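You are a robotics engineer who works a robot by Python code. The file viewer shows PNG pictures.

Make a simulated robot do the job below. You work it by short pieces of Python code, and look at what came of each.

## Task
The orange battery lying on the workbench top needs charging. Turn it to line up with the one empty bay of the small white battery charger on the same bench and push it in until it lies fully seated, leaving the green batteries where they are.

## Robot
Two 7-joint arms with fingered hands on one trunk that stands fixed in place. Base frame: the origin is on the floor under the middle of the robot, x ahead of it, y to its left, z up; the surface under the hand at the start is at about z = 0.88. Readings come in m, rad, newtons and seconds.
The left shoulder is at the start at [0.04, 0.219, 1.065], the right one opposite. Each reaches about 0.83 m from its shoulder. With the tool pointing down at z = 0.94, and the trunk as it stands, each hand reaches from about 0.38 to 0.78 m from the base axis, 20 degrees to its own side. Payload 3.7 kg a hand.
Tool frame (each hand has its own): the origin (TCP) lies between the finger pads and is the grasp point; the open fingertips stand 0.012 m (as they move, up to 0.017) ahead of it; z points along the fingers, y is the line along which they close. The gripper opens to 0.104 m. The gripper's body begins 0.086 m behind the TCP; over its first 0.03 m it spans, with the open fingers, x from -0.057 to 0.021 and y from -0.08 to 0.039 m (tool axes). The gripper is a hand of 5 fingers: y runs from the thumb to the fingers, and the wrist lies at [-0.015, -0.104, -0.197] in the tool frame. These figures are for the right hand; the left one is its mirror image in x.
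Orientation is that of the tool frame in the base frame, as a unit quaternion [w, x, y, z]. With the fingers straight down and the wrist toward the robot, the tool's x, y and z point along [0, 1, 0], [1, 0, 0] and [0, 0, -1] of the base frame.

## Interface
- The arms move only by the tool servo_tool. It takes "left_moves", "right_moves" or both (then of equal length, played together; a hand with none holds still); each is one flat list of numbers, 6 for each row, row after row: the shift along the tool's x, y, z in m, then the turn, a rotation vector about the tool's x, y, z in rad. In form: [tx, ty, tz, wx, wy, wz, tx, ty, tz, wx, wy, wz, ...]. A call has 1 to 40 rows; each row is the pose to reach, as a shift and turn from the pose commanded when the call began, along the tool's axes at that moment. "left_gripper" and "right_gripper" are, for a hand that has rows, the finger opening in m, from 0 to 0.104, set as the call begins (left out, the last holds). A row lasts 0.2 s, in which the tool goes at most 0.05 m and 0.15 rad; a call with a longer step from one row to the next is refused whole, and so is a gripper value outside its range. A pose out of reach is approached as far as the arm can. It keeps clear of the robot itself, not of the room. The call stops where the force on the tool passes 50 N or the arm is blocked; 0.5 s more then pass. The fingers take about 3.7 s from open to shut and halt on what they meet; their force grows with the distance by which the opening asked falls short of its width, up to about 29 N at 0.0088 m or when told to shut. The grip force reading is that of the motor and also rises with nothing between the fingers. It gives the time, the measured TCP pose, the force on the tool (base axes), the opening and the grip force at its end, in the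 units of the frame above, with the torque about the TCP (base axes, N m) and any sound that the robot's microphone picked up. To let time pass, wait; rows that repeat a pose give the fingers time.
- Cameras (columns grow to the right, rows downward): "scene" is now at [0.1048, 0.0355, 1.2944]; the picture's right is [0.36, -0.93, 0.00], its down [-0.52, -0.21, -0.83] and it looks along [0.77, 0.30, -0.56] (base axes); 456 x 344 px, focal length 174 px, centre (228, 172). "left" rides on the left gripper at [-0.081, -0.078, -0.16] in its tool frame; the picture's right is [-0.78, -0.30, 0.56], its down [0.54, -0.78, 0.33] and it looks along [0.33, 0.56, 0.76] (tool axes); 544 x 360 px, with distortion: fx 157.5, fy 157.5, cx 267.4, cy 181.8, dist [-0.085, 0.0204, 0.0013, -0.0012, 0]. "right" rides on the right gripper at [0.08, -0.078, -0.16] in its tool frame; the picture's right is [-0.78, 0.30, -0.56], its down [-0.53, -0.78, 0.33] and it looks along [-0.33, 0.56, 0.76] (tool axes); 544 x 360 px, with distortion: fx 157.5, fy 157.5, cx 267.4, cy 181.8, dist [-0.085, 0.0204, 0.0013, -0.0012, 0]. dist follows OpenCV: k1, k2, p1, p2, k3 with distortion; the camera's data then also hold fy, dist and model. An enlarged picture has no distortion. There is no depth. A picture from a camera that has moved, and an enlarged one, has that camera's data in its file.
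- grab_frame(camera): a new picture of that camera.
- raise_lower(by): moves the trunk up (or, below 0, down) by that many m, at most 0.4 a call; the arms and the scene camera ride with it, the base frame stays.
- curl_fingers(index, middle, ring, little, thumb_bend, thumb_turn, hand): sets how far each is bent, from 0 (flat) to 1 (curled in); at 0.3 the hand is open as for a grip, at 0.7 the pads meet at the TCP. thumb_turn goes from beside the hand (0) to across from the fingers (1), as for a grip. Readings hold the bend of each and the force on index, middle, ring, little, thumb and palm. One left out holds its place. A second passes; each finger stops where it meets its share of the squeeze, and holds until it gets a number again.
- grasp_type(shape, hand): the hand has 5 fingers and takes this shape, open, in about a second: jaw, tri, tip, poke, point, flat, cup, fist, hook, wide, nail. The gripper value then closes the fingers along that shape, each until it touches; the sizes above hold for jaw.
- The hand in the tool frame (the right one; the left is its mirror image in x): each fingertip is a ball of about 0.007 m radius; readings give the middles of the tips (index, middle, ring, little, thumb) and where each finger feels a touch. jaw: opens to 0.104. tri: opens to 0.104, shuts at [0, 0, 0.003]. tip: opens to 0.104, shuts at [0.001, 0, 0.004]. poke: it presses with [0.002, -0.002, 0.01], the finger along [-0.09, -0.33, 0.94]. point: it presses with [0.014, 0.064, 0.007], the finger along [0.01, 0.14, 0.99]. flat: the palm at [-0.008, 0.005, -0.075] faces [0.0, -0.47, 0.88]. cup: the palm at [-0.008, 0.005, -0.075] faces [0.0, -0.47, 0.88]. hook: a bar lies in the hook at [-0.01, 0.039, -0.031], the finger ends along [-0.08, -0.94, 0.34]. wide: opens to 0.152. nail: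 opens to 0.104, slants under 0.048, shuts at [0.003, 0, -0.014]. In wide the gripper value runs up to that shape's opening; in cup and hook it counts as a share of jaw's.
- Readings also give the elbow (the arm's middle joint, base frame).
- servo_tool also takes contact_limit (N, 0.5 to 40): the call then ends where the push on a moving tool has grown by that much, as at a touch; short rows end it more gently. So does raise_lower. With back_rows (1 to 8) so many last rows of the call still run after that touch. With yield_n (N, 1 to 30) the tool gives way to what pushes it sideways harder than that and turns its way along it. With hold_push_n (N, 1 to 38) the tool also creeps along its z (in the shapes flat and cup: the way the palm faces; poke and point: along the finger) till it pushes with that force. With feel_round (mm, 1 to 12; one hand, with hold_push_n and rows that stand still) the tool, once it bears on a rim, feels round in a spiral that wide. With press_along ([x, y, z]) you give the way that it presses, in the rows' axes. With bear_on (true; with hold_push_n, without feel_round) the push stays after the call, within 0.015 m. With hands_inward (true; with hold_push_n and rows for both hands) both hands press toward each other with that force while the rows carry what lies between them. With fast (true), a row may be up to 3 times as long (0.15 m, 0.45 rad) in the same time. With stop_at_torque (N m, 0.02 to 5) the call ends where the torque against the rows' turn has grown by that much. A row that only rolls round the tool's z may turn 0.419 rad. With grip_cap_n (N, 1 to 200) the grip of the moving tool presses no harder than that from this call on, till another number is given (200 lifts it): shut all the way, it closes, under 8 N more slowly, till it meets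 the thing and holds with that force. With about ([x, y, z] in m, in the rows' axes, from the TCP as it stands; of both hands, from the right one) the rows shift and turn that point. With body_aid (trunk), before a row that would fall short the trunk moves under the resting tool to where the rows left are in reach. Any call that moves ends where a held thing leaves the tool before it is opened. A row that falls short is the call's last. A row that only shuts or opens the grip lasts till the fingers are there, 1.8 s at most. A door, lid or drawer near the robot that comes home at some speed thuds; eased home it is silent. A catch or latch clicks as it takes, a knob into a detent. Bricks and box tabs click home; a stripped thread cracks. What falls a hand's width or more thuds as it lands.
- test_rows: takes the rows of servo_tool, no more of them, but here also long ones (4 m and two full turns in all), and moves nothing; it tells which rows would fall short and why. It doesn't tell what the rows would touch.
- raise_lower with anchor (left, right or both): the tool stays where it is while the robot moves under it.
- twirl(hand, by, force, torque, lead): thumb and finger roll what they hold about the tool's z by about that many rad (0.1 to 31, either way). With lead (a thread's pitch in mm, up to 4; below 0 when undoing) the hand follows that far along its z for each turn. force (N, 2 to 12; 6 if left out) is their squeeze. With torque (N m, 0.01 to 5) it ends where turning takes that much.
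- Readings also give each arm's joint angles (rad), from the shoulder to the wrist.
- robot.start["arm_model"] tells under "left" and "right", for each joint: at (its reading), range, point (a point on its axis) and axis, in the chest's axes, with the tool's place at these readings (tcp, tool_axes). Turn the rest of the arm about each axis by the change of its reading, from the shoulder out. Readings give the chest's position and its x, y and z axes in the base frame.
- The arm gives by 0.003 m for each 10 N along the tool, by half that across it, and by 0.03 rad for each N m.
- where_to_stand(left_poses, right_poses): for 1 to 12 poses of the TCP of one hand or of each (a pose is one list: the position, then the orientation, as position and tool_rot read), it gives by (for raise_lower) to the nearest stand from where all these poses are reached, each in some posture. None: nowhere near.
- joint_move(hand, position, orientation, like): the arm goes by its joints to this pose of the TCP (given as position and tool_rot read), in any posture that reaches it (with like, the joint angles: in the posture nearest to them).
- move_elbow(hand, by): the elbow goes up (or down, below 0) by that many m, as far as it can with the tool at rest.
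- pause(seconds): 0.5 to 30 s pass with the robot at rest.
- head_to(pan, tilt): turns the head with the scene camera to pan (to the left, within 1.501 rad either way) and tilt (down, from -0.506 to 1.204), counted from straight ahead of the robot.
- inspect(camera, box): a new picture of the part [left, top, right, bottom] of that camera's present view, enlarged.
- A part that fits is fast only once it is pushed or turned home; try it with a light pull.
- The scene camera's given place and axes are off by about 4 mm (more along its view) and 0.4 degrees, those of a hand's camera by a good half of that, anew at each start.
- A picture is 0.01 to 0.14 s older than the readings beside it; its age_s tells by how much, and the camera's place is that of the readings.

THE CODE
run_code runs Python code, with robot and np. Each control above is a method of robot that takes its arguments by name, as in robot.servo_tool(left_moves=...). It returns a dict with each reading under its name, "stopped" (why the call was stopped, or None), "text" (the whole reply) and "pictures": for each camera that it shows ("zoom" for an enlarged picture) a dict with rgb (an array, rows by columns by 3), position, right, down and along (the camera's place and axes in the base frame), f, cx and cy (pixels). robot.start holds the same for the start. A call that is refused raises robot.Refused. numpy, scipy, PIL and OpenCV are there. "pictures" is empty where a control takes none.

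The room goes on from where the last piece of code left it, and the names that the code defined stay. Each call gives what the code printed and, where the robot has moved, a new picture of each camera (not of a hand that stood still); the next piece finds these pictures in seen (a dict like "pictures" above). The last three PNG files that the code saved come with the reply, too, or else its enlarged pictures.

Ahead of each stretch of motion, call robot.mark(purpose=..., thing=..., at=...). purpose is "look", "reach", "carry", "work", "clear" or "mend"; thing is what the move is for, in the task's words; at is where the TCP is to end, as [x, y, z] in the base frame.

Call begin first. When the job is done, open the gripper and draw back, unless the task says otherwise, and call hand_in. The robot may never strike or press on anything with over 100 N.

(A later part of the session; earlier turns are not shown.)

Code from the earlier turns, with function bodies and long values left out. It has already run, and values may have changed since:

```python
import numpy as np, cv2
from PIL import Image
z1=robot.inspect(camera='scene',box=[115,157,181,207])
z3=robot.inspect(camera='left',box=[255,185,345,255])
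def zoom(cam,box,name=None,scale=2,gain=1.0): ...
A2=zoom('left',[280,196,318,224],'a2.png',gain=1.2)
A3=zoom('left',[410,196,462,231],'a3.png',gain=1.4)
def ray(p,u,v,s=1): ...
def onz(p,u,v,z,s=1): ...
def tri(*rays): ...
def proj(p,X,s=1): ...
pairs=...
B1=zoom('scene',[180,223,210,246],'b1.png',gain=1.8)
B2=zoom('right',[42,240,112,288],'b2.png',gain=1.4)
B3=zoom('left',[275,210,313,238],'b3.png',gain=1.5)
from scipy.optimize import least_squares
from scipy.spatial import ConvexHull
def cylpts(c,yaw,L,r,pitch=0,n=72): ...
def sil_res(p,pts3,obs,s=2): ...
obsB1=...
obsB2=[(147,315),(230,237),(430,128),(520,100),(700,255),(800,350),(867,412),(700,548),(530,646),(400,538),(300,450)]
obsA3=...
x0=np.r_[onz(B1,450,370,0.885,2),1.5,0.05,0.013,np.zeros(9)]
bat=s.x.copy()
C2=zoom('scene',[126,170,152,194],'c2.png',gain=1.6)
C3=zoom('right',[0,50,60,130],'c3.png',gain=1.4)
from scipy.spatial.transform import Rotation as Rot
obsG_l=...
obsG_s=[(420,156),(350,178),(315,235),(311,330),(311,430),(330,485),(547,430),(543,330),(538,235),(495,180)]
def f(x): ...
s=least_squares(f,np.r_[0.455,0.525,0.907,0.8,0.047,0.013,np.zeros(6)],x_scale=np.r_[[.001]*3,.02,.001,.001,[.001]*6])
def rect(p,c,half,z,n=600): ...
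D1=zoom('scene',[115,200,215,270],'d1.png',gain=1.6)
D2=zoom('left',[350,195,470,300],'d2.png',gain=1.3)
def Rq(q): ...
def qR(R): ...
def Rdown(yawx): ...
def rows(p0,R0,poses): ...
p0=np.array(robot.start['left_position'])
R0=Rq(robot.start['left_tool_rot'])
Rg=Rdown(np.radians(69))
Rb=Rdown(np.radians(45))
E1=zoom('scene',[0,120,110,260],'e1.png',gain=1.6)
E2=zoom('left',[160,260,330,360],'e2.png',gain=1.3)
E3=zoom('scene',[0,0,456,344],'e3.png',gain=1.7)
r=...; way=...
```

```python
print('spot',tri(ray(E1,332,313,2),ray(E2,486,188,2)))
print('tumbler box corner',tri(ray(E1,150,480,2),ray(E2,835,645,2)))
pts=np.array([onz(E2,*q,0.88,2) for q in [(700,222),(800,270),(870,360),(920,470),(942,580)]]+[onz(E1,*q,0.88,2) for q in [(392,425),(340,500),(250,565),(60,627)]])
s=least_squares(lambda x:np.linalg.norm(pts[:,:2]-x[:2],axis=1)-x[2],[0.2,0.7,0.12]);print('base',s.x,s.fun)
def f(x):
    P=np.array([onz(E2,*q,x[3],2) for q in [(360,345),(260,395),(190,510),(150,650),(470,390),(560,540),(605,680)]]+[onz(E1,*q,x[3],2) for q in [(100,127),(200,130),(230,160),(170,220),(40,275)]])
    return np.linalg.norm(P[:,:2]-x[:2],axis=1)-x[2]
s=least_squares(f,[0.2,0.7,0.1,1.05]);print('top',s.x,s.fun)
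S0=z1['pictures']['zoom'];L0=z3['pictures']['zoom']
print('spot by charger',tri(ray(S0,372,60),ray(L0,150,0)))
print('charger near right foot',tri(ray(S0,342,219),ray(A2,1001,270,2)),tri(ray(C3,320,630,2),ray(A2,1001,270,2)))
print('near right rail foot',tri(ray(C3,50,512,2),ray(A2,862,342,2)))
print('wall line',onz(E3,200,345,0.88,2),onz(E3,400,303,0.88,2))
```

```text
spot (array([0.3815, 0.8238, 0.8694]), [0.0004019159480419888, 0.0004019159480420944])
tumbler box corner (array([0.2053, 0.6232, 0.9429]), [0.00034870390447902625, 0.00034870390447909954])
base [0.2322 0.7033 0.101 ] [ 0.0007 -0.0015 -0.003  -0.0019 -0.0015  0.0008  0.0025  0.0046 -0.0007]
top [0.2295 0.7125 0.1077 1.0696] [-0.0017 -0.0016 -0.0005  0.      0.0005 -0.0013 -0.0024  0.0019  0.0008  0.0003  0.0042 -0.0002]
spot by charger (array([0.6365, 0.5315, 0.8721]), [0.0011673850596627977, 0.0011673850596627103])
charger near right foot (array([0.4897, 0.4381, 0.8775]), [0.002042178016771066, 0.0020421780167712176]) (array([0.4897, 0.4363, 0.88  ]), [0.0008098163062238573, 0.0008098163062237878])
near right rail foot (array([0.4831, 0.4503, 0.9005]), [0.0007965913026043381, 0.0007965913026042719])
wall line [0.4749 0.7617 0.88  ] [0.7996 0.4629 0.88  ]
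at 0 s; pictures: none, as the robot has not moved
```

```python
from scipy.spatial.transform import Slerp
from math import comb
def bez(P,t):
    P=np.array(P,float);n=len(P)-1
    return sum(comb(n,i)*np.outer((1-t)**(n-i)*t**i,P[i]) for i in range(n+1))
def path(P,Ra,Rb_,n,rot_end=1.0,rot_start=0.0):
    tt=np.linspace(0,1,400);C=bez(P,tt);s=np.r_[0,np.cumsum(np.linalg.norm(np.diff(C,axis=0),axis=1))]
    u=np.arange(1,n+1)/n;e=0.5-0.5*np.cos(np.pi*u)
    pts=bez(P,np.interp(e*s[-1],s,tt));sl=Slerp([0,1],Rot.concatenate([Ra,Rb_]))
    return [(p,sl(float(np.clip((k-rot_start)/(rot_end-rot_start),0,1)))) for p,k in zip(pts,e)]
def show(r):
    for k in ('stopped','time_s','left_position','left_tool_rot','left_contact_force','left_moment','left_grip_width','left_grip_force','left_bend','left_finger forces','left_fingertips','left_joint angles','left_elbow','chest position'):
        print(k,r.get(k))
    for k in r:
        if 'touch' in k or 'sound' in k or 'mean' in k: print(k,r[k])
def pose(r): return np.array(r['left_position']),Rq(r['left_tool_rot'])
Rt=Rg*Rot.from_rotvec([np.radians(10),0,0])
bc=np.array([0.3474,0.2232,0.893])
pre=bc+np.array([0,0,0.058])-Rt.apply([0.002,0,0.008])
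robot.mark(purpose='reach',thing='orange battery',at=[float(v) for v in pre])
r=robot.grasp_type(shape='tri',hand='left');print(r['left_fingertips'])
p0,R0=pose(r)
W=path([p0,(p0+pre)/2+[0,-0.03,0.04],pre+[0.003,0,0.09],pre],R0,Rt,15,rot_end=0.8)
mv=rows(p0,R0,W);t=robot.test_rows(left_moves=mv)['text'];print(t)
if t.startswith('every row'):
    r=robot.servo_tool(left_moves=mv,left_gripper=0.046);print(r['text']);cp,cR=W[-1];print(cp)
```

```text
[[-0.0089, 0.0586, 0.0035], [0.0088, 0.0587, 0.0038], [0.0245, -0.0073, -0.0526], [0.0373, -0.0079, -0.055], [0.0003, -0.0587, 0.0019]]
every row is in reach
left fingertips at the last pose, as now bent (base frame): [[0.397, 0.191, 0.947], [0.405, 0.207, 0.946], [0.358, 0.242, 1.013], [0.362, 0.253, 1.016], [0.293, 0.24, 0.969]]
time_s: 5.2
left_position: [0.347, 0.2178, 0.9615]
left_tool_rot: [-0.072, 0.82, 0.566, -0.049]
left_contact_force: [0.4, -0.6, 0.3]
left_moment: [0.0, 0.0, 0.0]
left_grip_width: 0.046
left_grip_force: 0.1
left_shape: tri
left_bend: [0.52, 0.52, 0.95, 0.96, 0.51, 1.0]
left_finger forces: [0.0, 0.0, 0.0, 0.0, 0.0, 0.0]
left_fingertips: [[-0.0092, 0.0297, 0.0044], [0.0088, 0.0306, 0.0041], [0.0243, -0.0068, -0.0556], [0.0377, -0.0074, -0.0608], [-0.0002, -0.0299, 0.0028]]
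left_joint angles: [-0.283, 2.152, 0.543, 2.351, 1.791, -0.946, 0.724]
left_elbow: [0.1117, 0.4779, 1.2381]
right_position: [0.4837, 0.058, 1.0958]
right_tool_rot: [0.0, 0.707, 0.707, -0.001]
right_contact_force: [-0.2, -0.7, 0.3]
right_moment: [0.0, 0.0, 0.0]
right_grip_width: 0.1035
right_grip_force: 0.0
right_shape: jaw
right_bend: [0.3, 0.3, 0.3, 0.3, 0.3, 0.97]
right_finger forces: [0.1, 0.1, 0.0, 0.0, 0.0, 0.1]
right_fingertips: [[0.0066, 0.0574, 0.0035], [-0.0108, 0.0591, 0.0047], [-0.0275, 0.0591, -0.0003], [-0.0428, 0.0565, -0.0202], [0.0001, -0.0596, 0.0025]]
right_joint angles: [2.117, 0.119, -1.506, 1.443, -1.674, 1.611, -1.822]
right_elbow: [0.3095, -0.2381, 1.2324]
left joints allow a turn about the tool's z of: [2.967, -1.745]
trunk travel left (down, up): [-0.303, 0.169]
chest position: [0.0026, 0.0018, 1.0653]
chest axes: [[1.0, 0.0, -0.0011], [0.0, 1.0, -0.0015], [0.0011, 0.0015, 1.0]]
head pan, tilt: [0.374, 0.593]
[0.348  0.2208 0.9589]
at 5 s; pictures: scene, left
```

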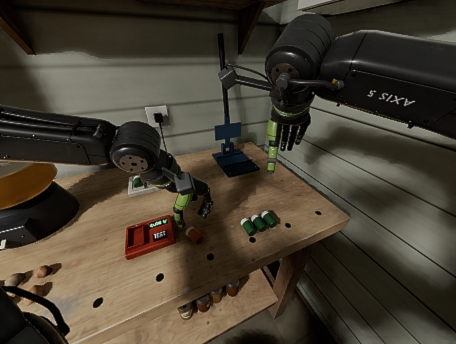

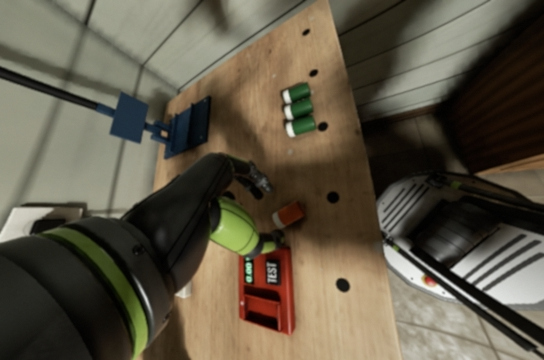

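```python
F1=zoom('left',[235,165,335,260],'f1.png',gain=1.6);F2=zoom('left',[262,196,316,232],'f2.png',gain=1.6);F3=zoom('scene',[160,190,230,250],'f3.png',gain=1.8)
print(F1['position'],seen['left']['position'],r['pictures'].get('left',{}).get('position'))
p,R=pose(r);print(p+R.apply([-0.081,-0.078,-0.16]))
g=robot.grab_frame(camera='left');print(g.keys());print(g['text'])
print(R0.inv().apply(robot.start['pictures']['left']['position']-np.array(robot.start['left_position'])),R.inv().apply(F1['position']-p))
```

```text
[0.2741 0.1627 1.1315] [0.2741 0.1627 1.1315] None
[0.2723 0.1593 1.1325]
dict_keys(['stopped', 'text', 'taken', 'pictures'])
taken
[-0.08   -0.0775 -0.1595] [-0.0772 -0.0774 -0.1591]
at 5 s; pictures: f1.png, f2.png, f3.png
```

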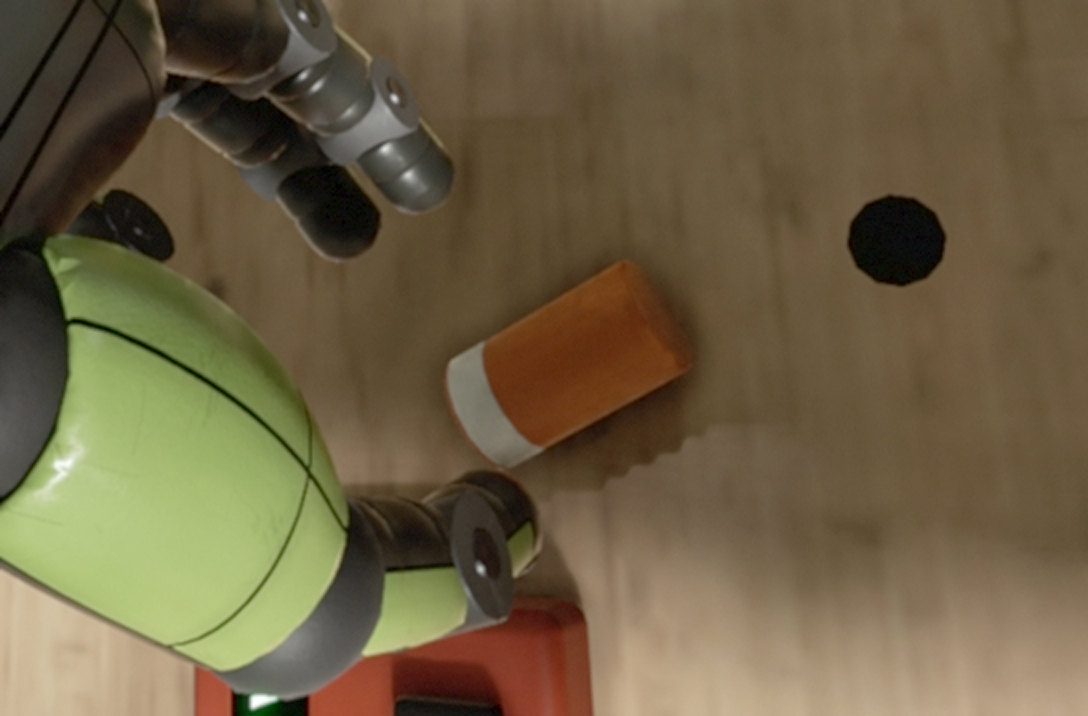

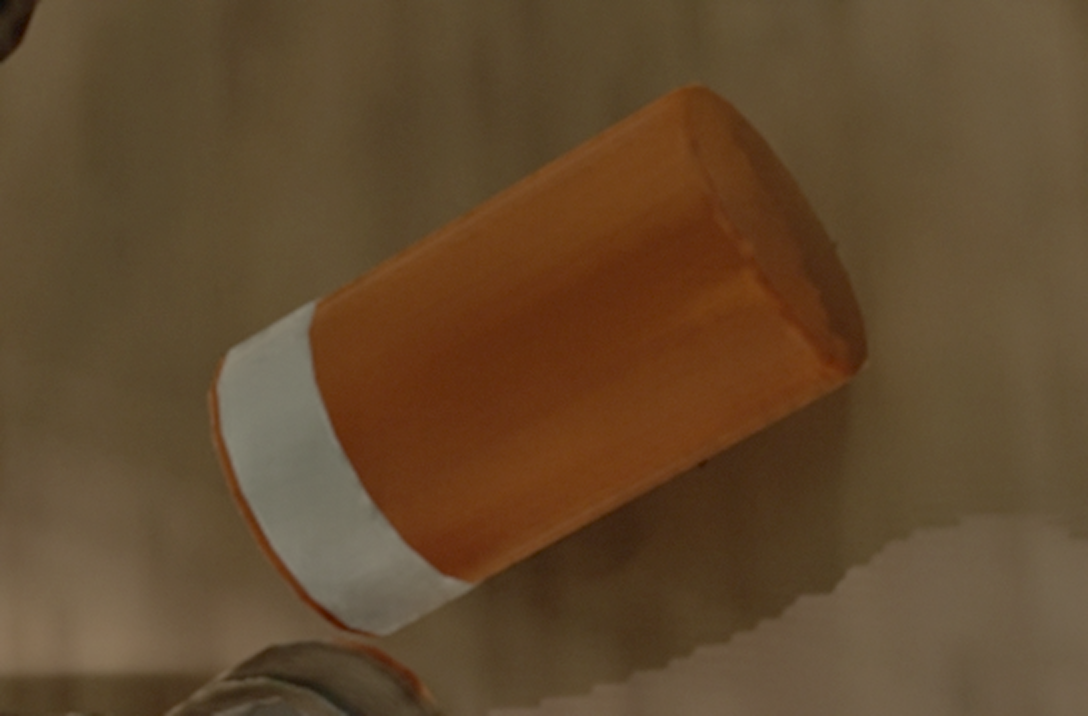

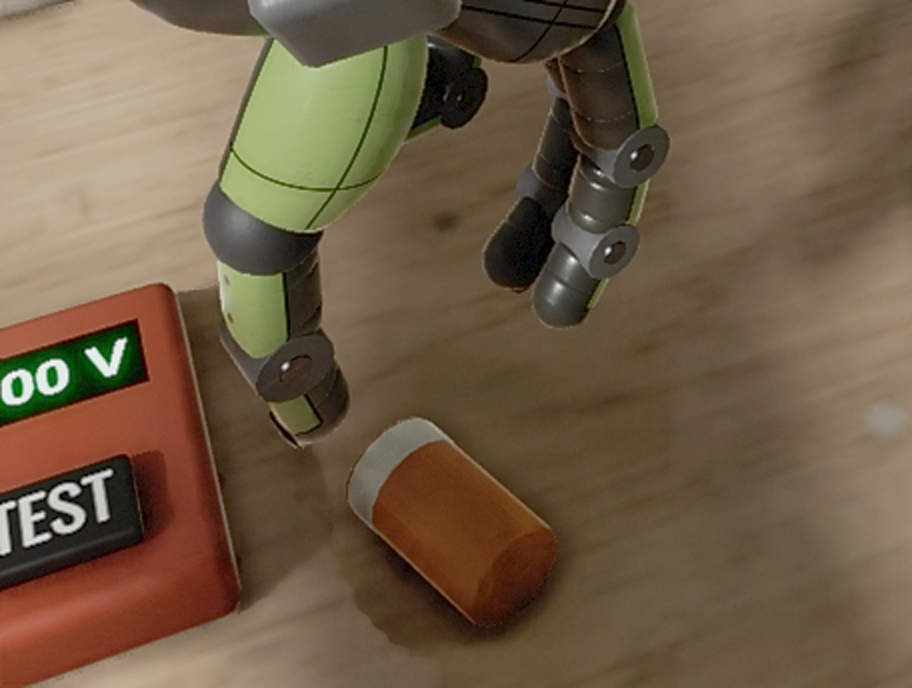

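```python
ps=robot.start['pictures']['left'];Rs=Rq(robot.start['left_tool_rot'])
def camR(p): return Rot.from_matrix(np.c_[p['right'],p['down'],p['along']])
mountR=Rs.inv()*camR(ps);mountp=np.array([-0.0803,-0.0777,-0.1597])
def tcp_from(p):
    R=camR(p)*mountR.inv();return p['position']-R.apply(mountp),R
p,R=tcp_from(F2);print(p,cp,(cR.inv()*R).as_rotvec())
tips=p+R.apply(np.array(r['left_fingertips']))
print('tips in F1',proj(F1,tips,2));print('tips in F3',proj(F3,tips,2))
obsF2=[(695,85),(600,133),(500,192),(400,251),(209,400),(230,495),(280,575),(340,628),(550,541),(650,487),(750,433),(850,377),(866,345),(840,255),(780,160)]
def f(x):
    P=cylpts(x[:3],x[3],x[4],x[5]);r=[]
    for i,(p,o,sg) in enumerate(((B1,obsB1,.005),(B2,obsB2,.003),(A3,obsA3,.003),(F2,obsF2,.002))):
        d=x[6+3*i:9+3*i]
        r+=list(sil_res(p,P+d,o)/2)+list(d/sg)
    return np.array(r)
s=least_squares(f,np.r_[bat,0,0,0],x_scale=np.r_[[.001]*3,.02,.001,.001,[.001]*12]);print(s.x,np.degrees(s.x[3]),np.abs(s.fun).max())
print('hole',tri(ray(F1,897,240,2),ray(ps,486.5,215.5)),tri(ray(F1,897,240,2),ray(robot.start['pictures']['right'],107,300)),onz(F1,897,240,0.88,2),onz(D1,872,544,0.88,2))
```

```text
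[0.3483 0.2203 0.9607] [0.348  0.2208 0.9589] [ 0.0008  0.0005 -0.0003]
tips in F1 [[434.6544 177.0816]
 [356.6322 222.891 ]
 [ 78.8027 392.1155]
 [-19.0187 435.8945]
 [502.2553 515.2224]]
tips in F3 [[573.4139 291.1315]
 [524.2472 247.8983]
 [350.7807  60.0024]
 [310.1262  11.6312]
 [326.0626 389.0574]]
[ 0.3476  0.2236  0.8961  1.2043  0.046   0.0127 -0.0021  0.0016 -0.0051 -0.0005 -0.0028 -0.0005 -0.0001  0.001   0.0007  0.0006  0.0006  0.0007] 68.99886077440249 2.755991650666715
hole (array([0.3148, 0.1617, 0.8844]), [0.0006091939007782696, 0.0006091939007782272]) (array([0.3149, 0.1602, 0.8861]), [0.0013282195741933635, 0.0013282195741933583]) [0.3161 0.1614 0.88  ] [0.3118 0.162  0.88  ]
at 5 s; pictures: none, as the robot has not moved
```

```python
bc=np.array([0.3475,0.2232,0.8962])
gp=bc-Rt.apply([0,0,0.0055])
robot.mark(purpose='reach',thing='orange battery',at=[float(v) for v in gp])
W=[(p+(gp-p)*k,Rt) for k in np.linspace(0,1,13)[1:]]
mv=rows(p,R,W);t=robot.test_rows(left_moves=mv)['text'];print(t)
if t.startswith('every row'):
    r=robot.servo_tool(left_moves=mv,left_gripper=0.041,contact_limit=3);show(r);print(gp)
    G1=zoom('left',[235,165,315,255],'g1.png',gain=1.8);G3=zoom('scene',[165,205,225,255],'g3.png',gain=2.0);print(tcp_from(G1)[0])
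```

```text
every row is in reach
left fingertips at the last pose, as now bent (base frame): [[0.372, 0.203, 0.892], [0.378, 0.22, 0.892], [0.359, 0.244, 0.957], [0.364, 0.255, 0.963], [0.32, 0.233, 0.903]]
stopped None
time_s 7.9
left_position [0.3482, 0.2218, 0.901]
left_tool_rot [-0.073, 0.82, 0.566, -0.049]
left_contact_force [0.0, -1.0, 0.1]
left_moment [0.03, 0.0, -0.04]
left_grip_width 0.0411
left_grip_force 0.0
left_bend [0.54, 0.54, 0.95, 0.97, 0.53, 1.0]
left_finger forces [0.0, 0.0, 0.0, 0.0, 0.0, 0.0]
left_fingertips [[-0.0088, 0.0286, 0.0041], [0.0094, 0.0274, 0.004], [0.0243, -0.0068, -0.0556], [0.0362, -0.0079, -0.0619], [-0.0003, -0.0292, 0.0034]]
left_joint angles [-0.41, 2.149, 0.445, 2.417, 1.525, -0.822, 0.873]
left_elbow [0.1263, 0.4752, 1.2228]
chest position [0.0028, 0.0019, 1.0653]
[0.3484 0.2229 0.9016]
[0.3463 0.2233 0.9016]
at 8 s; pictures: scene, left, g1.png, g3.png
```

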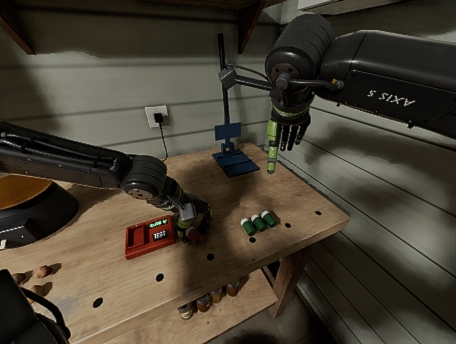

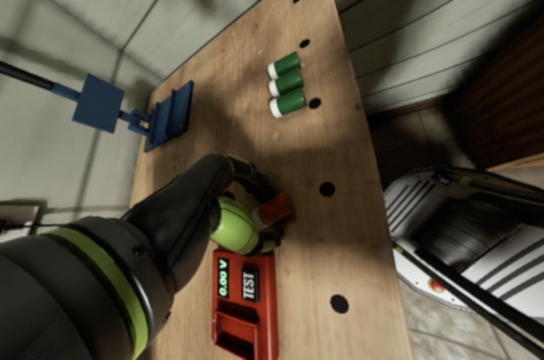

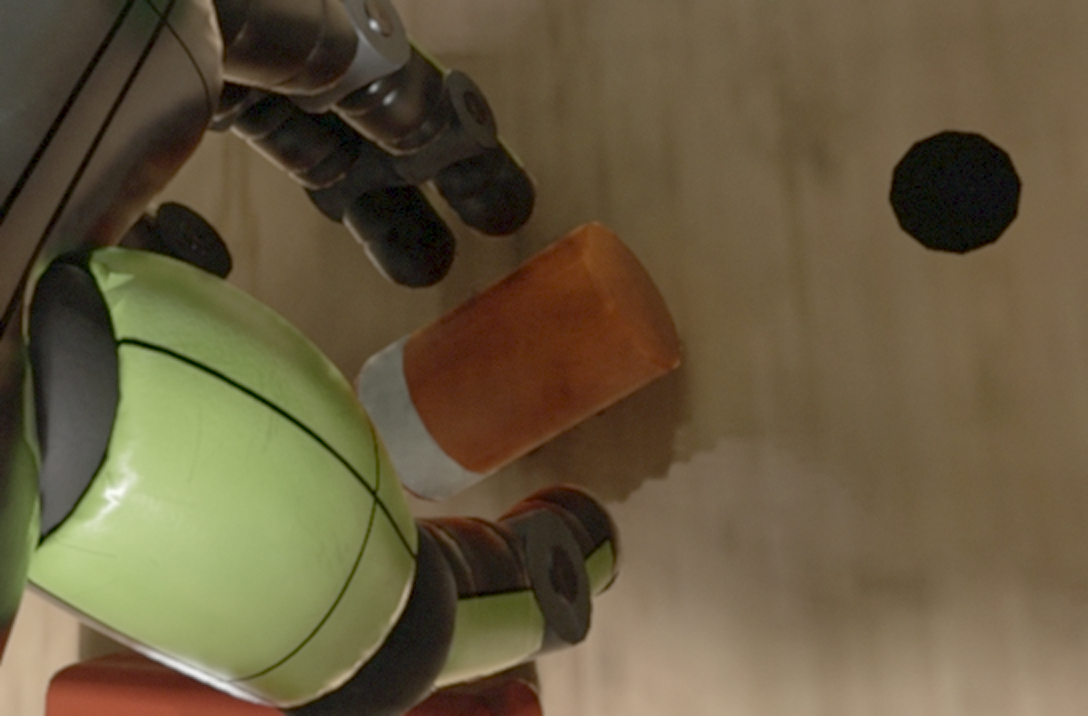

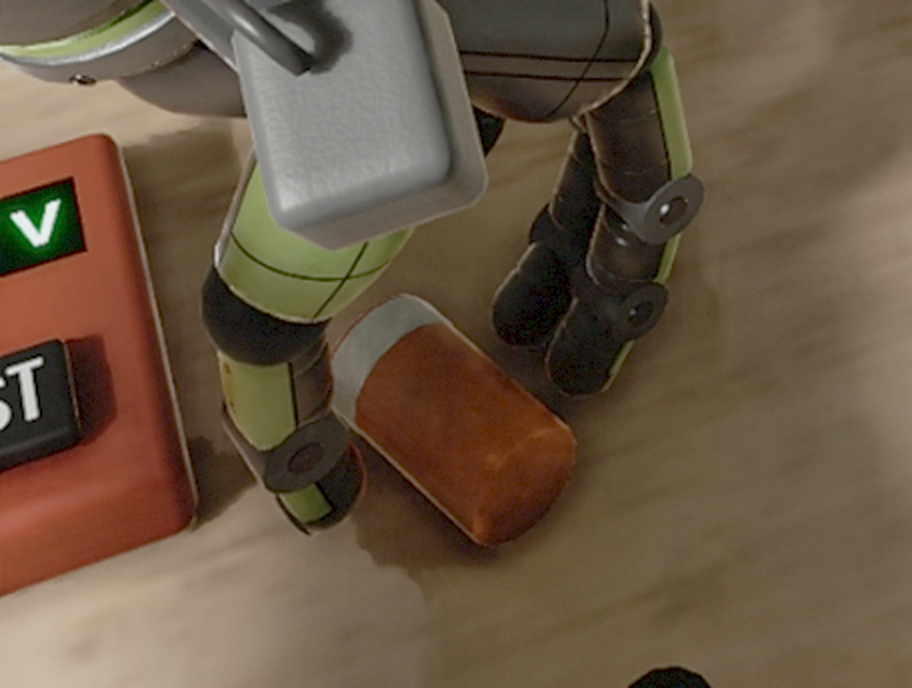

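```python
r=robot.servo_tool(left_moves=[0]*6,left_gripper=0.0,grip_cap_n=9);print(r['text'])
H1=zoom('left',[235,175,305,250],'h1.png',gain=1.8);H3=zoom('scene',[165,205,225,255],'h3.png',gain=2.0);print(tcp_from(H1)[0])
```

```text
time_s: 9.6
left_position: [0.3476, 0.2226, 0.9021]
left_tool_rot: [-0.073, 0.82, 0.566, -0.049]
left_contact_force: [-0.5, 0.6, 0.6]
left_mean force: [-0.08, 0.26, 0.53]
left_moment: [-0.03, 0.0, -0.03]
left_grip_width: 0.0189
left_grip_force: 9.0
left_shape: tri
left_bend: [0.63, 0.64, 0.98, 1.0, 0.62, 1.0]
left_finger forces: [2.7, 4.1, 0.0, 0.0, 7.2, 0.0]
left_fingertips: [[-0.0083, 0.0157, 0.0045], [0.0095, 0.0148, 0.004], [0.0249, -0.0058, -0.0603], [0.036, -0.0085, -0.0658], [-0.0007, -0.0186, 0.0033]]
left_touch: [[-0.0095, 0.011, 0.0047], [0.0079, 0.0097, 0.005], -, -, [-0.0001, -0.0143, 0.0061]]
left_joint angles: [-0.408, 2.149, 0.447, 2.416, 1.527, -0.822, 0.871]
left_elbow: [0.1292, 0.4825, 1.2252]
right_position: [0.4836, 0.0582, 1.0958]
right_tool_rot: [0.0, 0.707, 0.707, -0.001]
right_contact_force: [0.3, 0.3, 0.6]
right_mean force: [0.06, 0.12, -0.12]
right_moment: [0.03, 0.01, 0.01]
right_grip_width: 0.1035
right_grip_force: 0.0
right_shape: jaw
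right_bend: [0.3, 0.3, 0.3, 0.3, 0.3, 0.97]
right_finger forces: [0.0, 0.1, 0.0, 0.0, 0.0, 0.0]
right_fingertips: [[0.0066, 0.0574, 0.0035], [-0.0108, 0.0591, 0.0047], [-0.0275, 0.0591, -0.0003], [-0.0428, 0.0565, -0.0202], [0.0001, -0.0596, 0.0025]]
right_joint angles: [2.117, 0.119, -1.506, 1.443, -1.674, 1.611, -1.822]
right_elbow: [0.3095, -0.2381, 1.2324]
left joints allow a turn about the tool's z of: [3.142, -1.92]
trunk travel left (down, up): [-0.303, 0.169]
chest position: [0.0025, 0.0018, 1.0653]
chest axes: [[1.0, 0.0, -0.0011], [0.0, 1.0, -0.0015], [0.0011, 0.0015, 1.0]]
head pan, tilt: [0.374, 0.593]
[0.345  0.2232 0.9021]
at 10 s; pictures: scene, left, h1.png, h3.png
```

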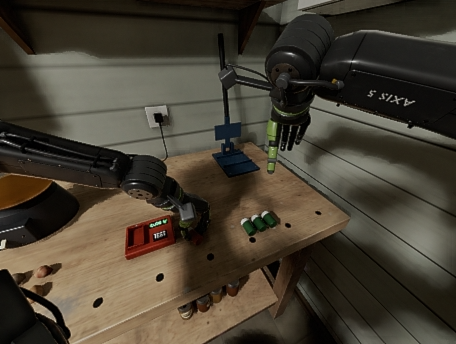

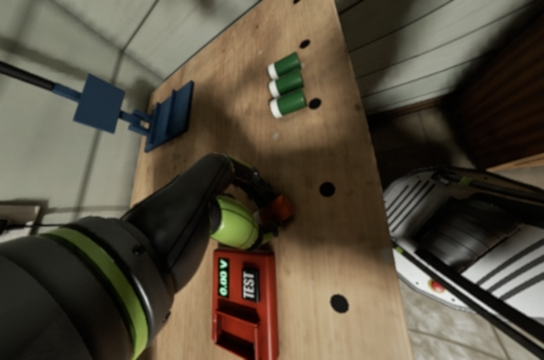

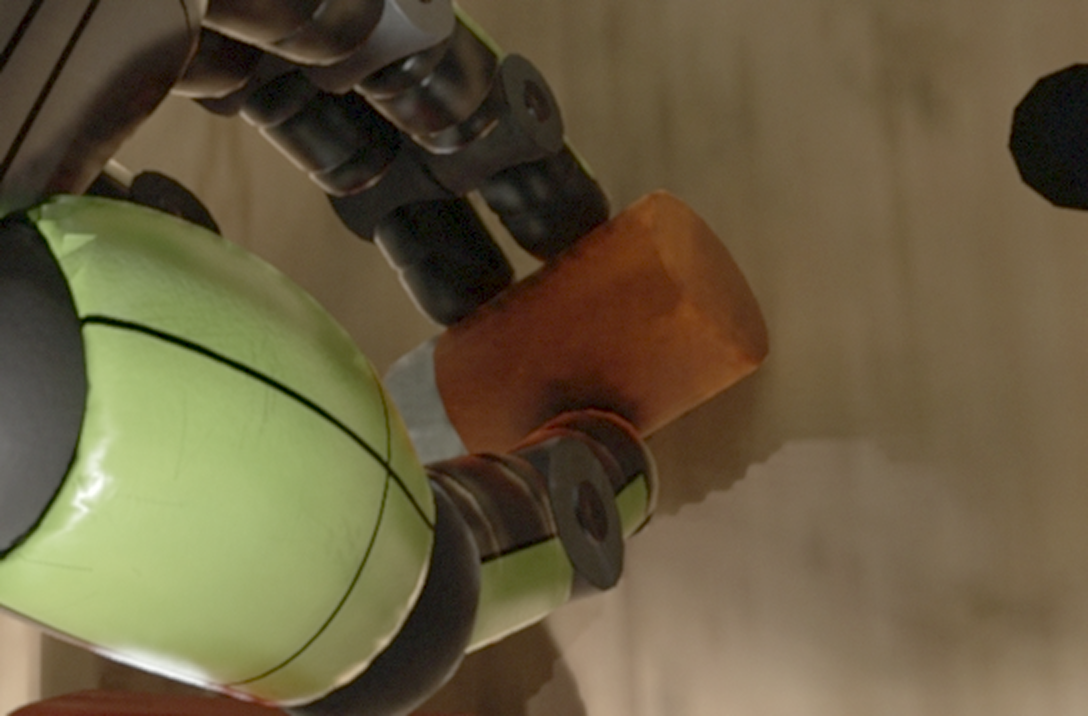

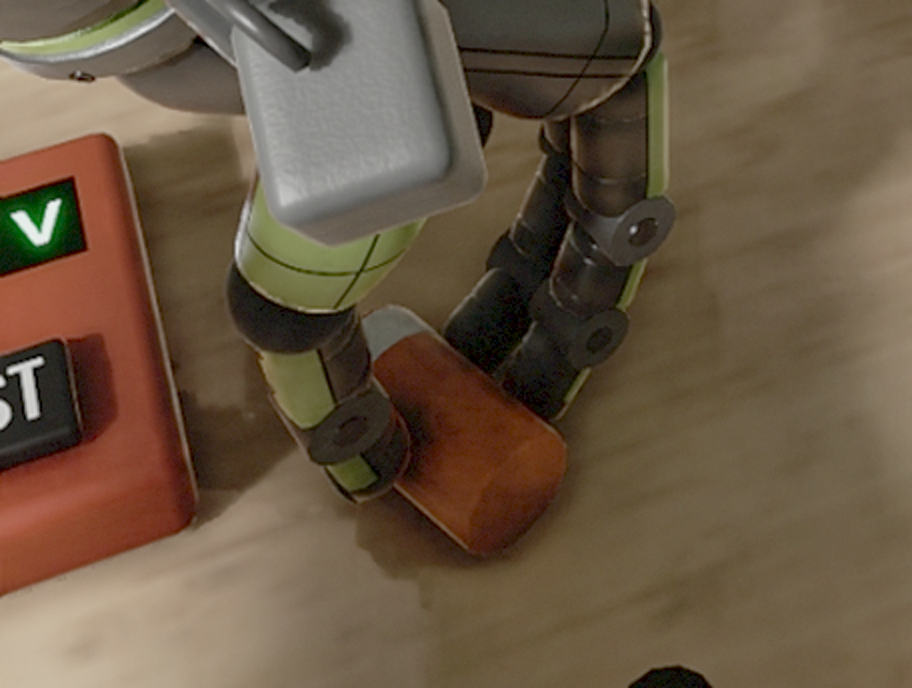

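```python
rl=np.array([onz(A2,*pairs[k][1],0.917,2) for k in ('far right rail','far left rail','near left rail','near right rail')]);bay=rl.mean(0);print(rl,bay)
p,R=pose(r)
hov=bay+[0,0,0.042]-Rb.apply([0,-0.002,0.006])
robot.mark(purpose='carry',thing='orange battery',at=[float(v) for v in hov])
W=path([p,p+[0,0,0.09],p+[0.02,0.02,0.11],hov+[-0.01,-0.02,0.05],hov],R,Rb,18,rot_start=0.15,rot_end=0.9)
print(np.array([w[0] for w in W]))
W.append(W[-1])
mv=rows(p,R,W);t=robot.test_rows(left_moves=mv)['text'];print(t)
if t.startswith('every row'):
    r=robot.servo_tool(left_moves=mv);show(r);print(hov)
    I1=zoom('left',[235,170,325,260],'i1.png',gain=1.5);I3=zoom('scene',[115,150,181,200],'i3.png',gain=1.6);print(tcp_from(I1)[0])
```

```text
[[0.5247 0.4928 0.917 ]
 [0.4987 0.5189 0.917 ]
 [0.4542 0.4749 0.917 ]
 [0.4809 0.4491 0.917 ]] [0.4896 0.4839 0.917 ]
[[0.3476 0.2226 0.9049]
 [0.3477 0.2227 0.9131]
 [0.3484 0.2235 0.9265]
 [0.3506 0.2266 0.9443]
 [0.3563 0.2354 0.964 ]
 [0.3667 0.2525 0.9803]
 [0.3801 0.2755 0.991 ]
 [0.3948 0.3017 0.9973]
 [0.41   0.3292 1.0004]
 [0.4251 0.357  1.0012]
 [0.4396 0.384  1.    ]
 [0.453  0.4093 0.9972]
 [0.465  0.4321 0.9929]
 [0.475  0.4513 0.9874]
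 [0.4828 0.4664 0.9807]
 [0.488  0.4764 0.9735]
 [0.4904 0.4813 0.9674]
 [0.491  0.4825 0.965 ]]
every row is in reach
left fingertips at the last pose, as now bent (base frame): [[0.498, 0.464, 0.96], [0.509, 0.477, 0.96], [0.505, 0.504, 1.024], [0.512, 0.513, 1.03], [0.479, 0.494, 0.961]]
stopped stopped in row 5 (left hand): the held thing left the tool; the commanded pose is now the measured one
time_s 10.8
left_position [0.3502, 0.2261, 0.9464]
left_tool_rot [-0.072, 0.82, 0.566, -0.049]
left_contact_force [-0.2, -0.1, 0.4]
left_moment [0.01, -0.02, -0.02]
left_grip_width 0.0074
left_grip_force 0.1
left_bend [0.68, 0.69, 0.96, 0.97, 0.68, 1.0]
left_finger forces [0.0, 0.0, 0.1, 0.1, 0.1, 0.0]
left_fingertips [[-0.0085, 0.0111, 0.0034], [0.0083, 0.0085, 0.0043], [0.0249, -0.0069, -0.0572], [0.0355, -0.0082, -0.0642], [0.0008, -0.0085, 0.0021]]
left_joint angles [-0.298, 2.136, 0.494, 2.356, 1.735, -0.913, 0.724]
left_elbow [0.11, 0.4802, 1.2294]
chest position [0.0024, 0.0019, 1.0653]
[0.491  0.4825 0.965 ]
[0.3502 0.2276 0.9467]
at 11 s; pictures: scene, left, i1.png, i3.png
```

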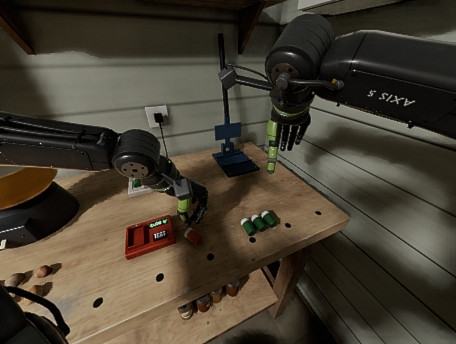

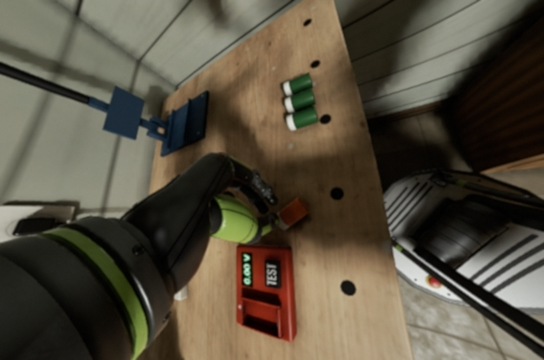

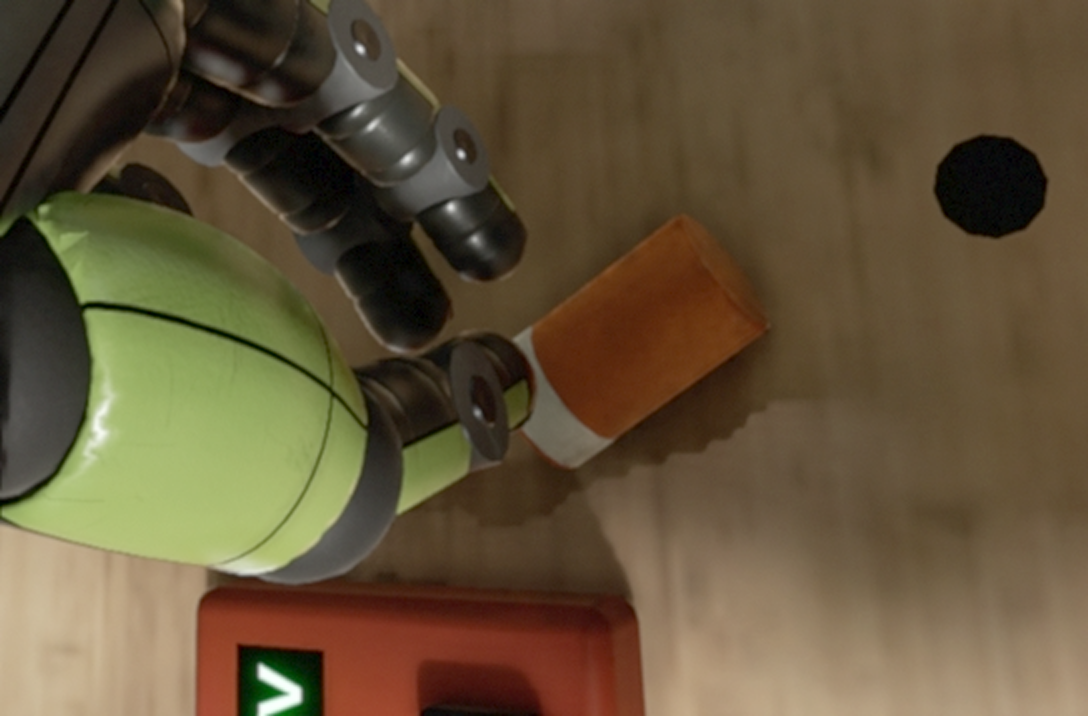

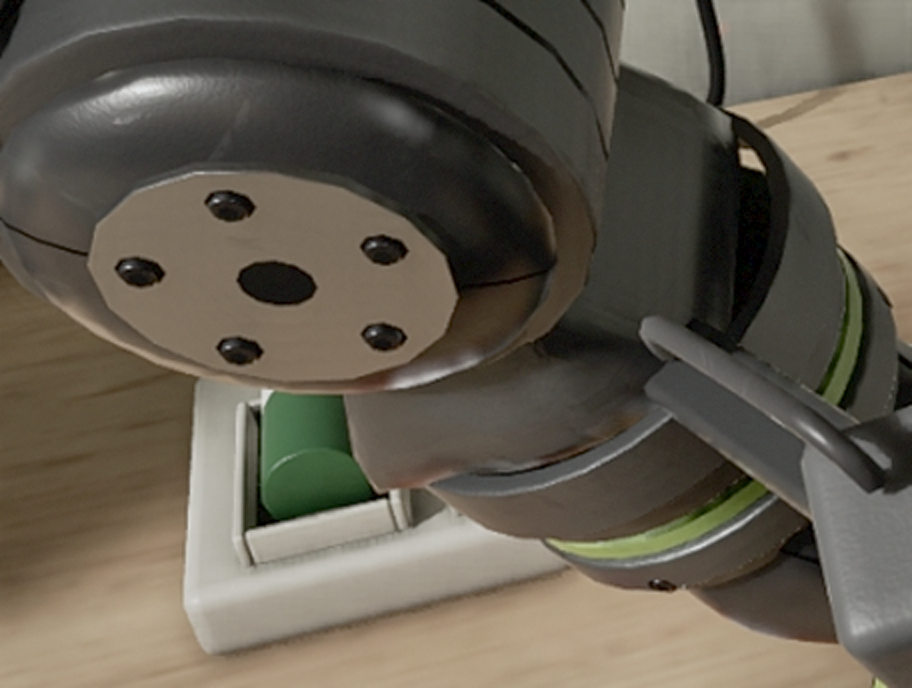

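```python
J2=zoom('left',[264,192,318,232],'j2.png',gain=1.6);J3=zoom('scene',[165,205,225,255],'j3.png',gain=2.0)
def fitz(p,o,z,x0):
    s=least_squares(lambda x:sil_res(p,cylpts(np.r_[x[:2],z],x[2],x[3],x[4]),o),x0,x_scale=[.001,.001,.02,.001,.001]);return np.r_[s.x[:2],z,np.degrees(s.x[2]),s.x[3:],np.abs(s.fun).max()]
obsH1=[(660,190),(620,213),(530,273),(384,380),(700,404),(755,370),(768,340),(745,275),(705,222),(660,427)]
obsG1=[(592,222),(500,280),(430,324),(357,385),(410,490),(520,452),(600,407),(670,370),(680,345),(660,295),(625,245)]
obsI1=[(683,214),(620,260),(560,305),(650,411),(720,362),(767,325),(735,263),(555,463),(530,441)]
x0=[0.347,0.223,1.2,0.047,0.013]
for z in (0.892,0.896):
    for n,pp,o in (('F2',F2,obsF2),('G1',G1,obsG1),('H1',H1,obsH1),('I1',I1,obsI1),('A3',A3,obsA3)): print(n,fitz(pp,o,z,x0))
print('touch-based centre',np.array([0.3476,0.2226,0.9021])+Rt.apply([0,-0.0017,0.010]))
```

```text
F2 [ 0.3498  0.2254  0.892  68.8955  0.0469  0.013   3.9123]
G1 [ 0.3491  0.2255  0.892  68.7205  0.0468  0.0129  1.1197]
H1 [ 0.3446  0.226   0.892  70.448   0.0459  0.0132  1.7101]
I1 [ 0.3451  0.2255  0.892  75.4804  0.0466  0.013   1.0945]
A3 [ 0.3477  0.2232  0.892  68.9527  0.0467  0.0128  2.9175]
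F2 [ 0.3485  0.2243  0.896  68.7875  0.0462  0.0128  3.7482]
G1 [ 0.3474  0.2242  0.896  68.7205  0.0458  0.0126  1.1197]
H1 [ 0.343   0.2247  0.896  70.448   0.0449  0.0129  1.7101]
I1 [ 0.3439  0.2245  0.896  75.4804  0.0458  0.0128  1.0945]
A3 [ 0.3475  0.2244  0.896  68.9527  0.0463  0.0127  2.9175]
touch-based centre [0.3444 0.2238 0.8925]
at 11 s; pictures: j2.png, j3.png
```

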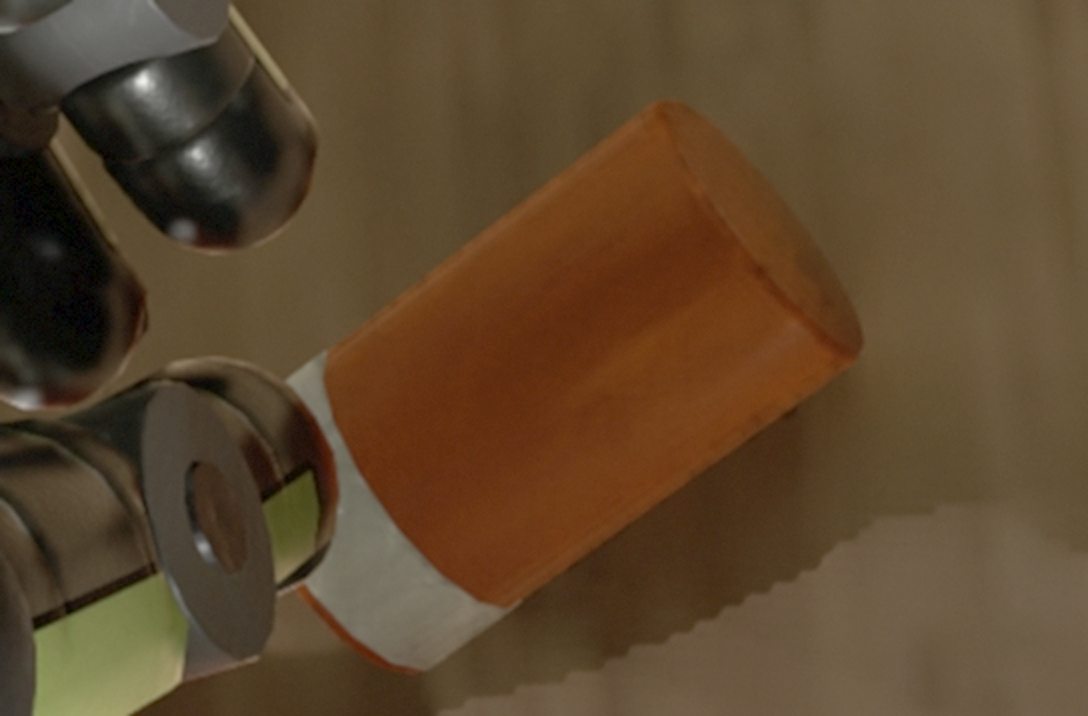

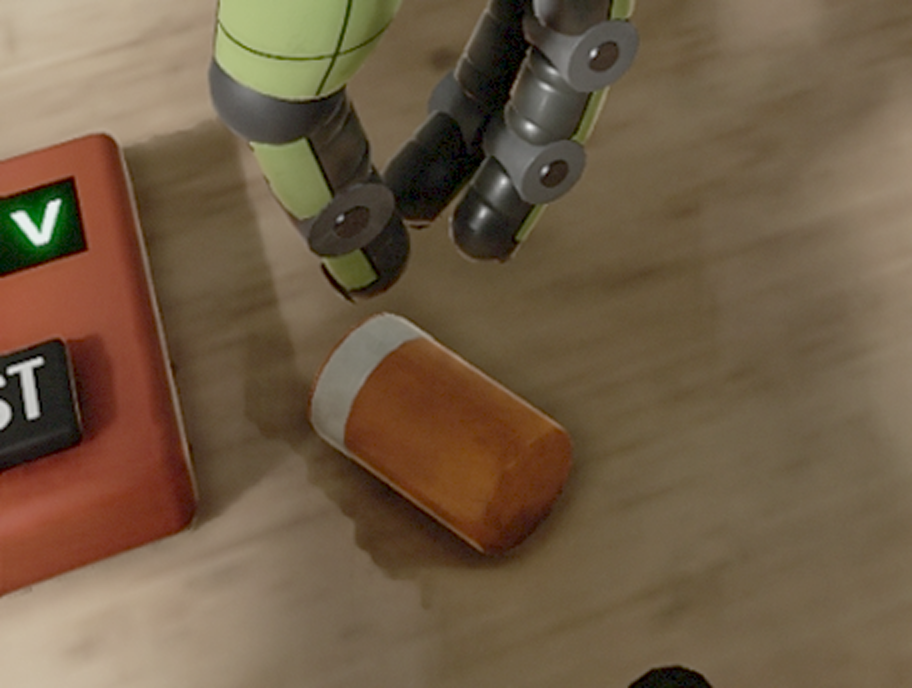

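```python
p,R=pose(r)
bc=np.array([0.3448,0.2245,0.8922])
for tl in (7,8,9,10):
    Rt2=Rdown(np.radians(74))*Rot.from_rotvec([np.radians(tl),0,0])
    gp=bc-Rt2.apply([0,-0.0005,0.0032])
    W=path([p,[gp[0],gp[1],p[2]-0.01],gp+[0,0,0.025],gp],R,Rt2,13,rot_end=0.6)
    mv=rows(p,R,W);t=robot.test_rows(left_moves=mv)['text'];print(tl,t)
    if t.startswith('every row'): break
if t.startswith('every row'):
    robot.mark(purpose='mend',thing='orange battery',at=[float(v) for v in gp])
    r=robot.servo_tool(left_moves=mv,left_gripper=0.038,contact_limit=3);show(r);print(gp)
    G1=zoom('left',[235,175,305,250],'g1.png',gain=1.8);G3=zoom('scene',[165,205,225,255],'g3.png',gain=2.0);print(tcp_from(G1)[0])
```

```text
7 every row is in reach
left fingertips at the last pose, as now bent (base frame): [[0.354, 0.213, 0.889], [0.357, 0.231, 0.89], [0.354, 0.248, 0.951], [0.357, 0.259, 0.958], [0.337, 0.227, 0.893]]
stopped None
time_s 14.0
left_position [0.3455, 0.2245, 0.8955]
left_tool_rot [-0.049, 0.799, 0.599, -0.035]
left_contact_force [-0.5, 1.1, 0.6]
left_moment [0.0, 0.02, 0.0]
left_grip_width 0.0359
left_grip_force 0.2
left_bend [0.55, 0.55, 0.95, 0.96, 0.56, 1.0]
left_finger forces [0.7, 0.1, 0.0, 0.0, 0.0, 0.0]
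left_fingertips [[-0.0082, 0.026, 0.0043], [0.0094, 0.027, 0.0044], [0.0248, -0.0075, -0.0556], [0.0353, -0.0081, -0.0619], [0.0001, -0.0272, 0.0033]]
left_joint angles [-0.393, 2.126, 0.405, 2.473, 1.367, -0.824, 1.058]
left_elbow [0.1257, 0.4846, 1.219]
chest position [0.0025, 0.0019, 1.0653]
left_touch [[-0.0129, 0.026, 0.0119], None, None, None, None]
[0.3457 0.2243 0.8953]
[0.3449 0.2237 0.8949]
at 14 s; pictures: scene, left, g1.png, g3.png
```

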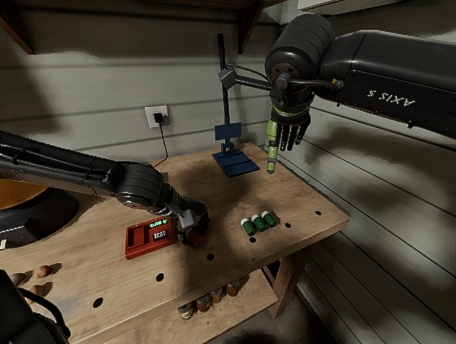

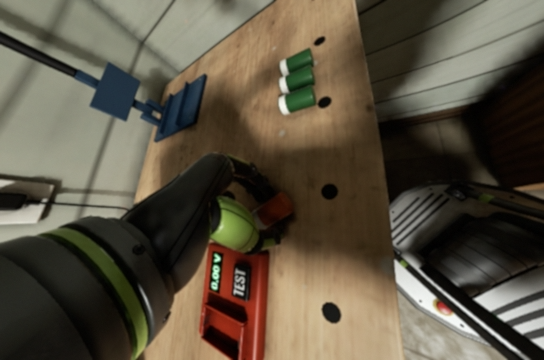

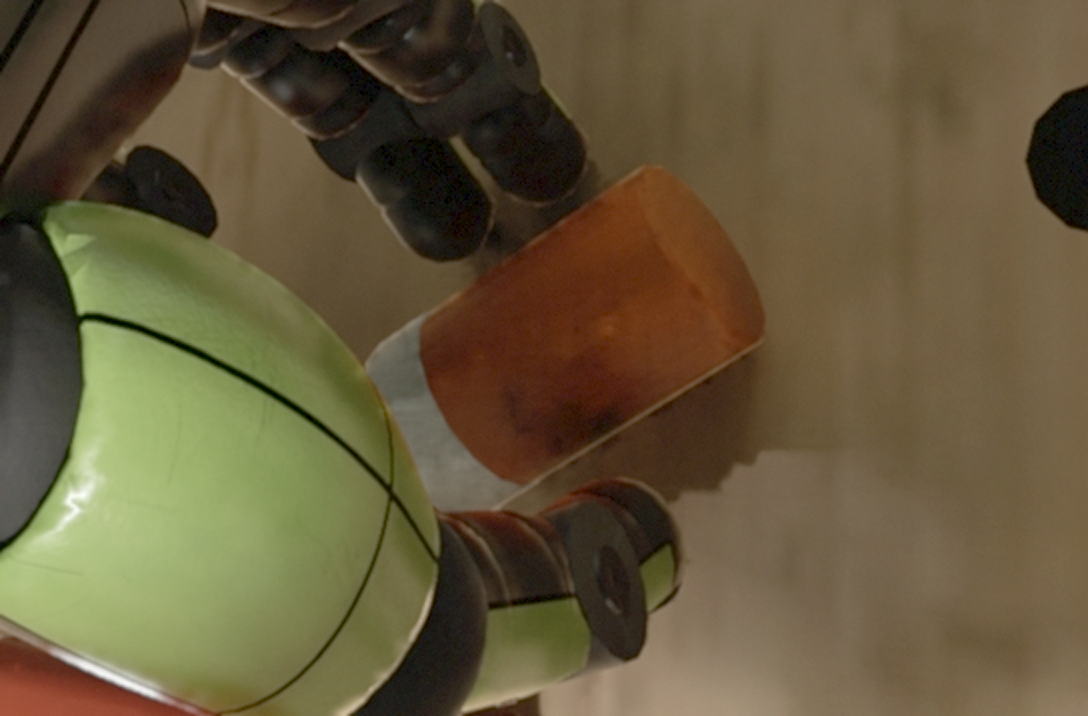

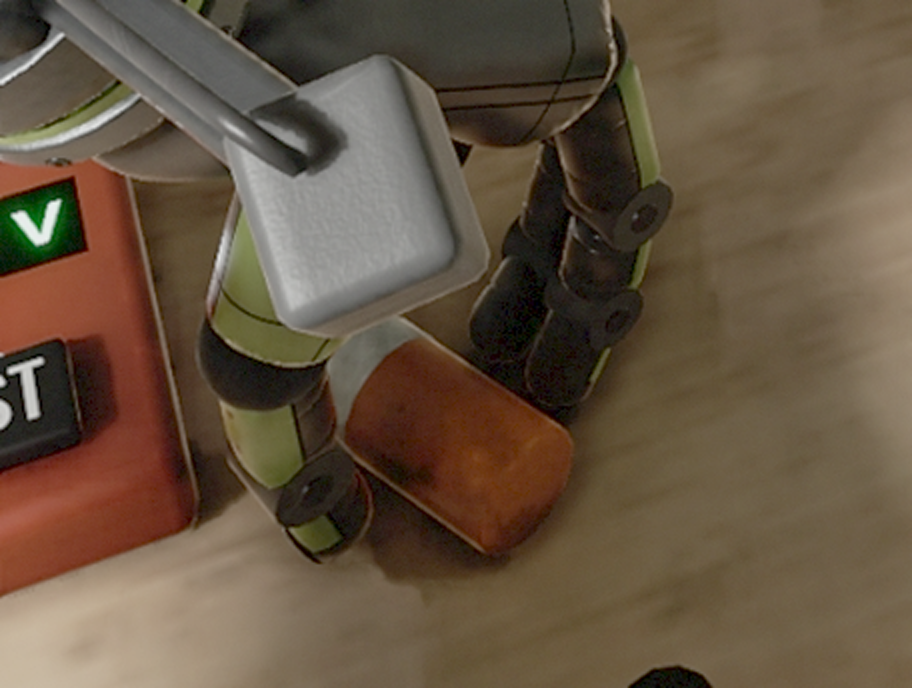

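```python
r=robot.servo_tool(left_moves=[0]*6,left_gripper=0.0,grip_cap_n=9);show(r)
H1=zoom('left',[235,175,305,250],'h1.png',gain=1.8);H3=zoom('scene',[165,205,225,255],'h3.png',gain=2.0);print(tcp_from(H1)[0])
```

```text
stopped None
time_s 15.5
left_position [0.3456, 0.225, 0.8952]
left_tool_rot [-0.049, 0.799, 0.599, -0.035]
left_contact_force [0.1, 0.0, -0.3]
left_moment [0.03, -0.02, -0.01]
left_grip_width 0.0211
left_grip_force 9.1
left_bend [0.62, 0.62, 0.98, 1.0, 0.62, 1.0]
left_finger forces [4.6, 3.6, 0.1, 0.0, 8.3, 0.0]
left_fingertips [[-0.0091, 0.0179, 0.004], [0.0088, 0.0167, 0.0045], [0.0246, -0.0069, -0.0595], [0.0341, -0.0082, -0.0674], [-0.0009, -0.0181, 0.0031]]
left_joint angles [-0.393, 2.124, 0.401, 2.473, 1.365, -0.824, 1.054]
left_elbow [0.1223, 0.4823, 1.2191]
chest position [0.0027, 0.0019, 1.0653]
left_mean force [0.06, -0.08, 0.11]
left_touch [[-0.009, 0.0127, 0.0042], [0.0101, 0.0118, 0.0037], None, None, [-0.0001, -0.0128, 0.002]]
right_mean force [-0.04, 0.09, 0.06]
[0.345  0.2242 0.8944]
at 15 s; pictures: scene, left, h1.png, h3.png
```

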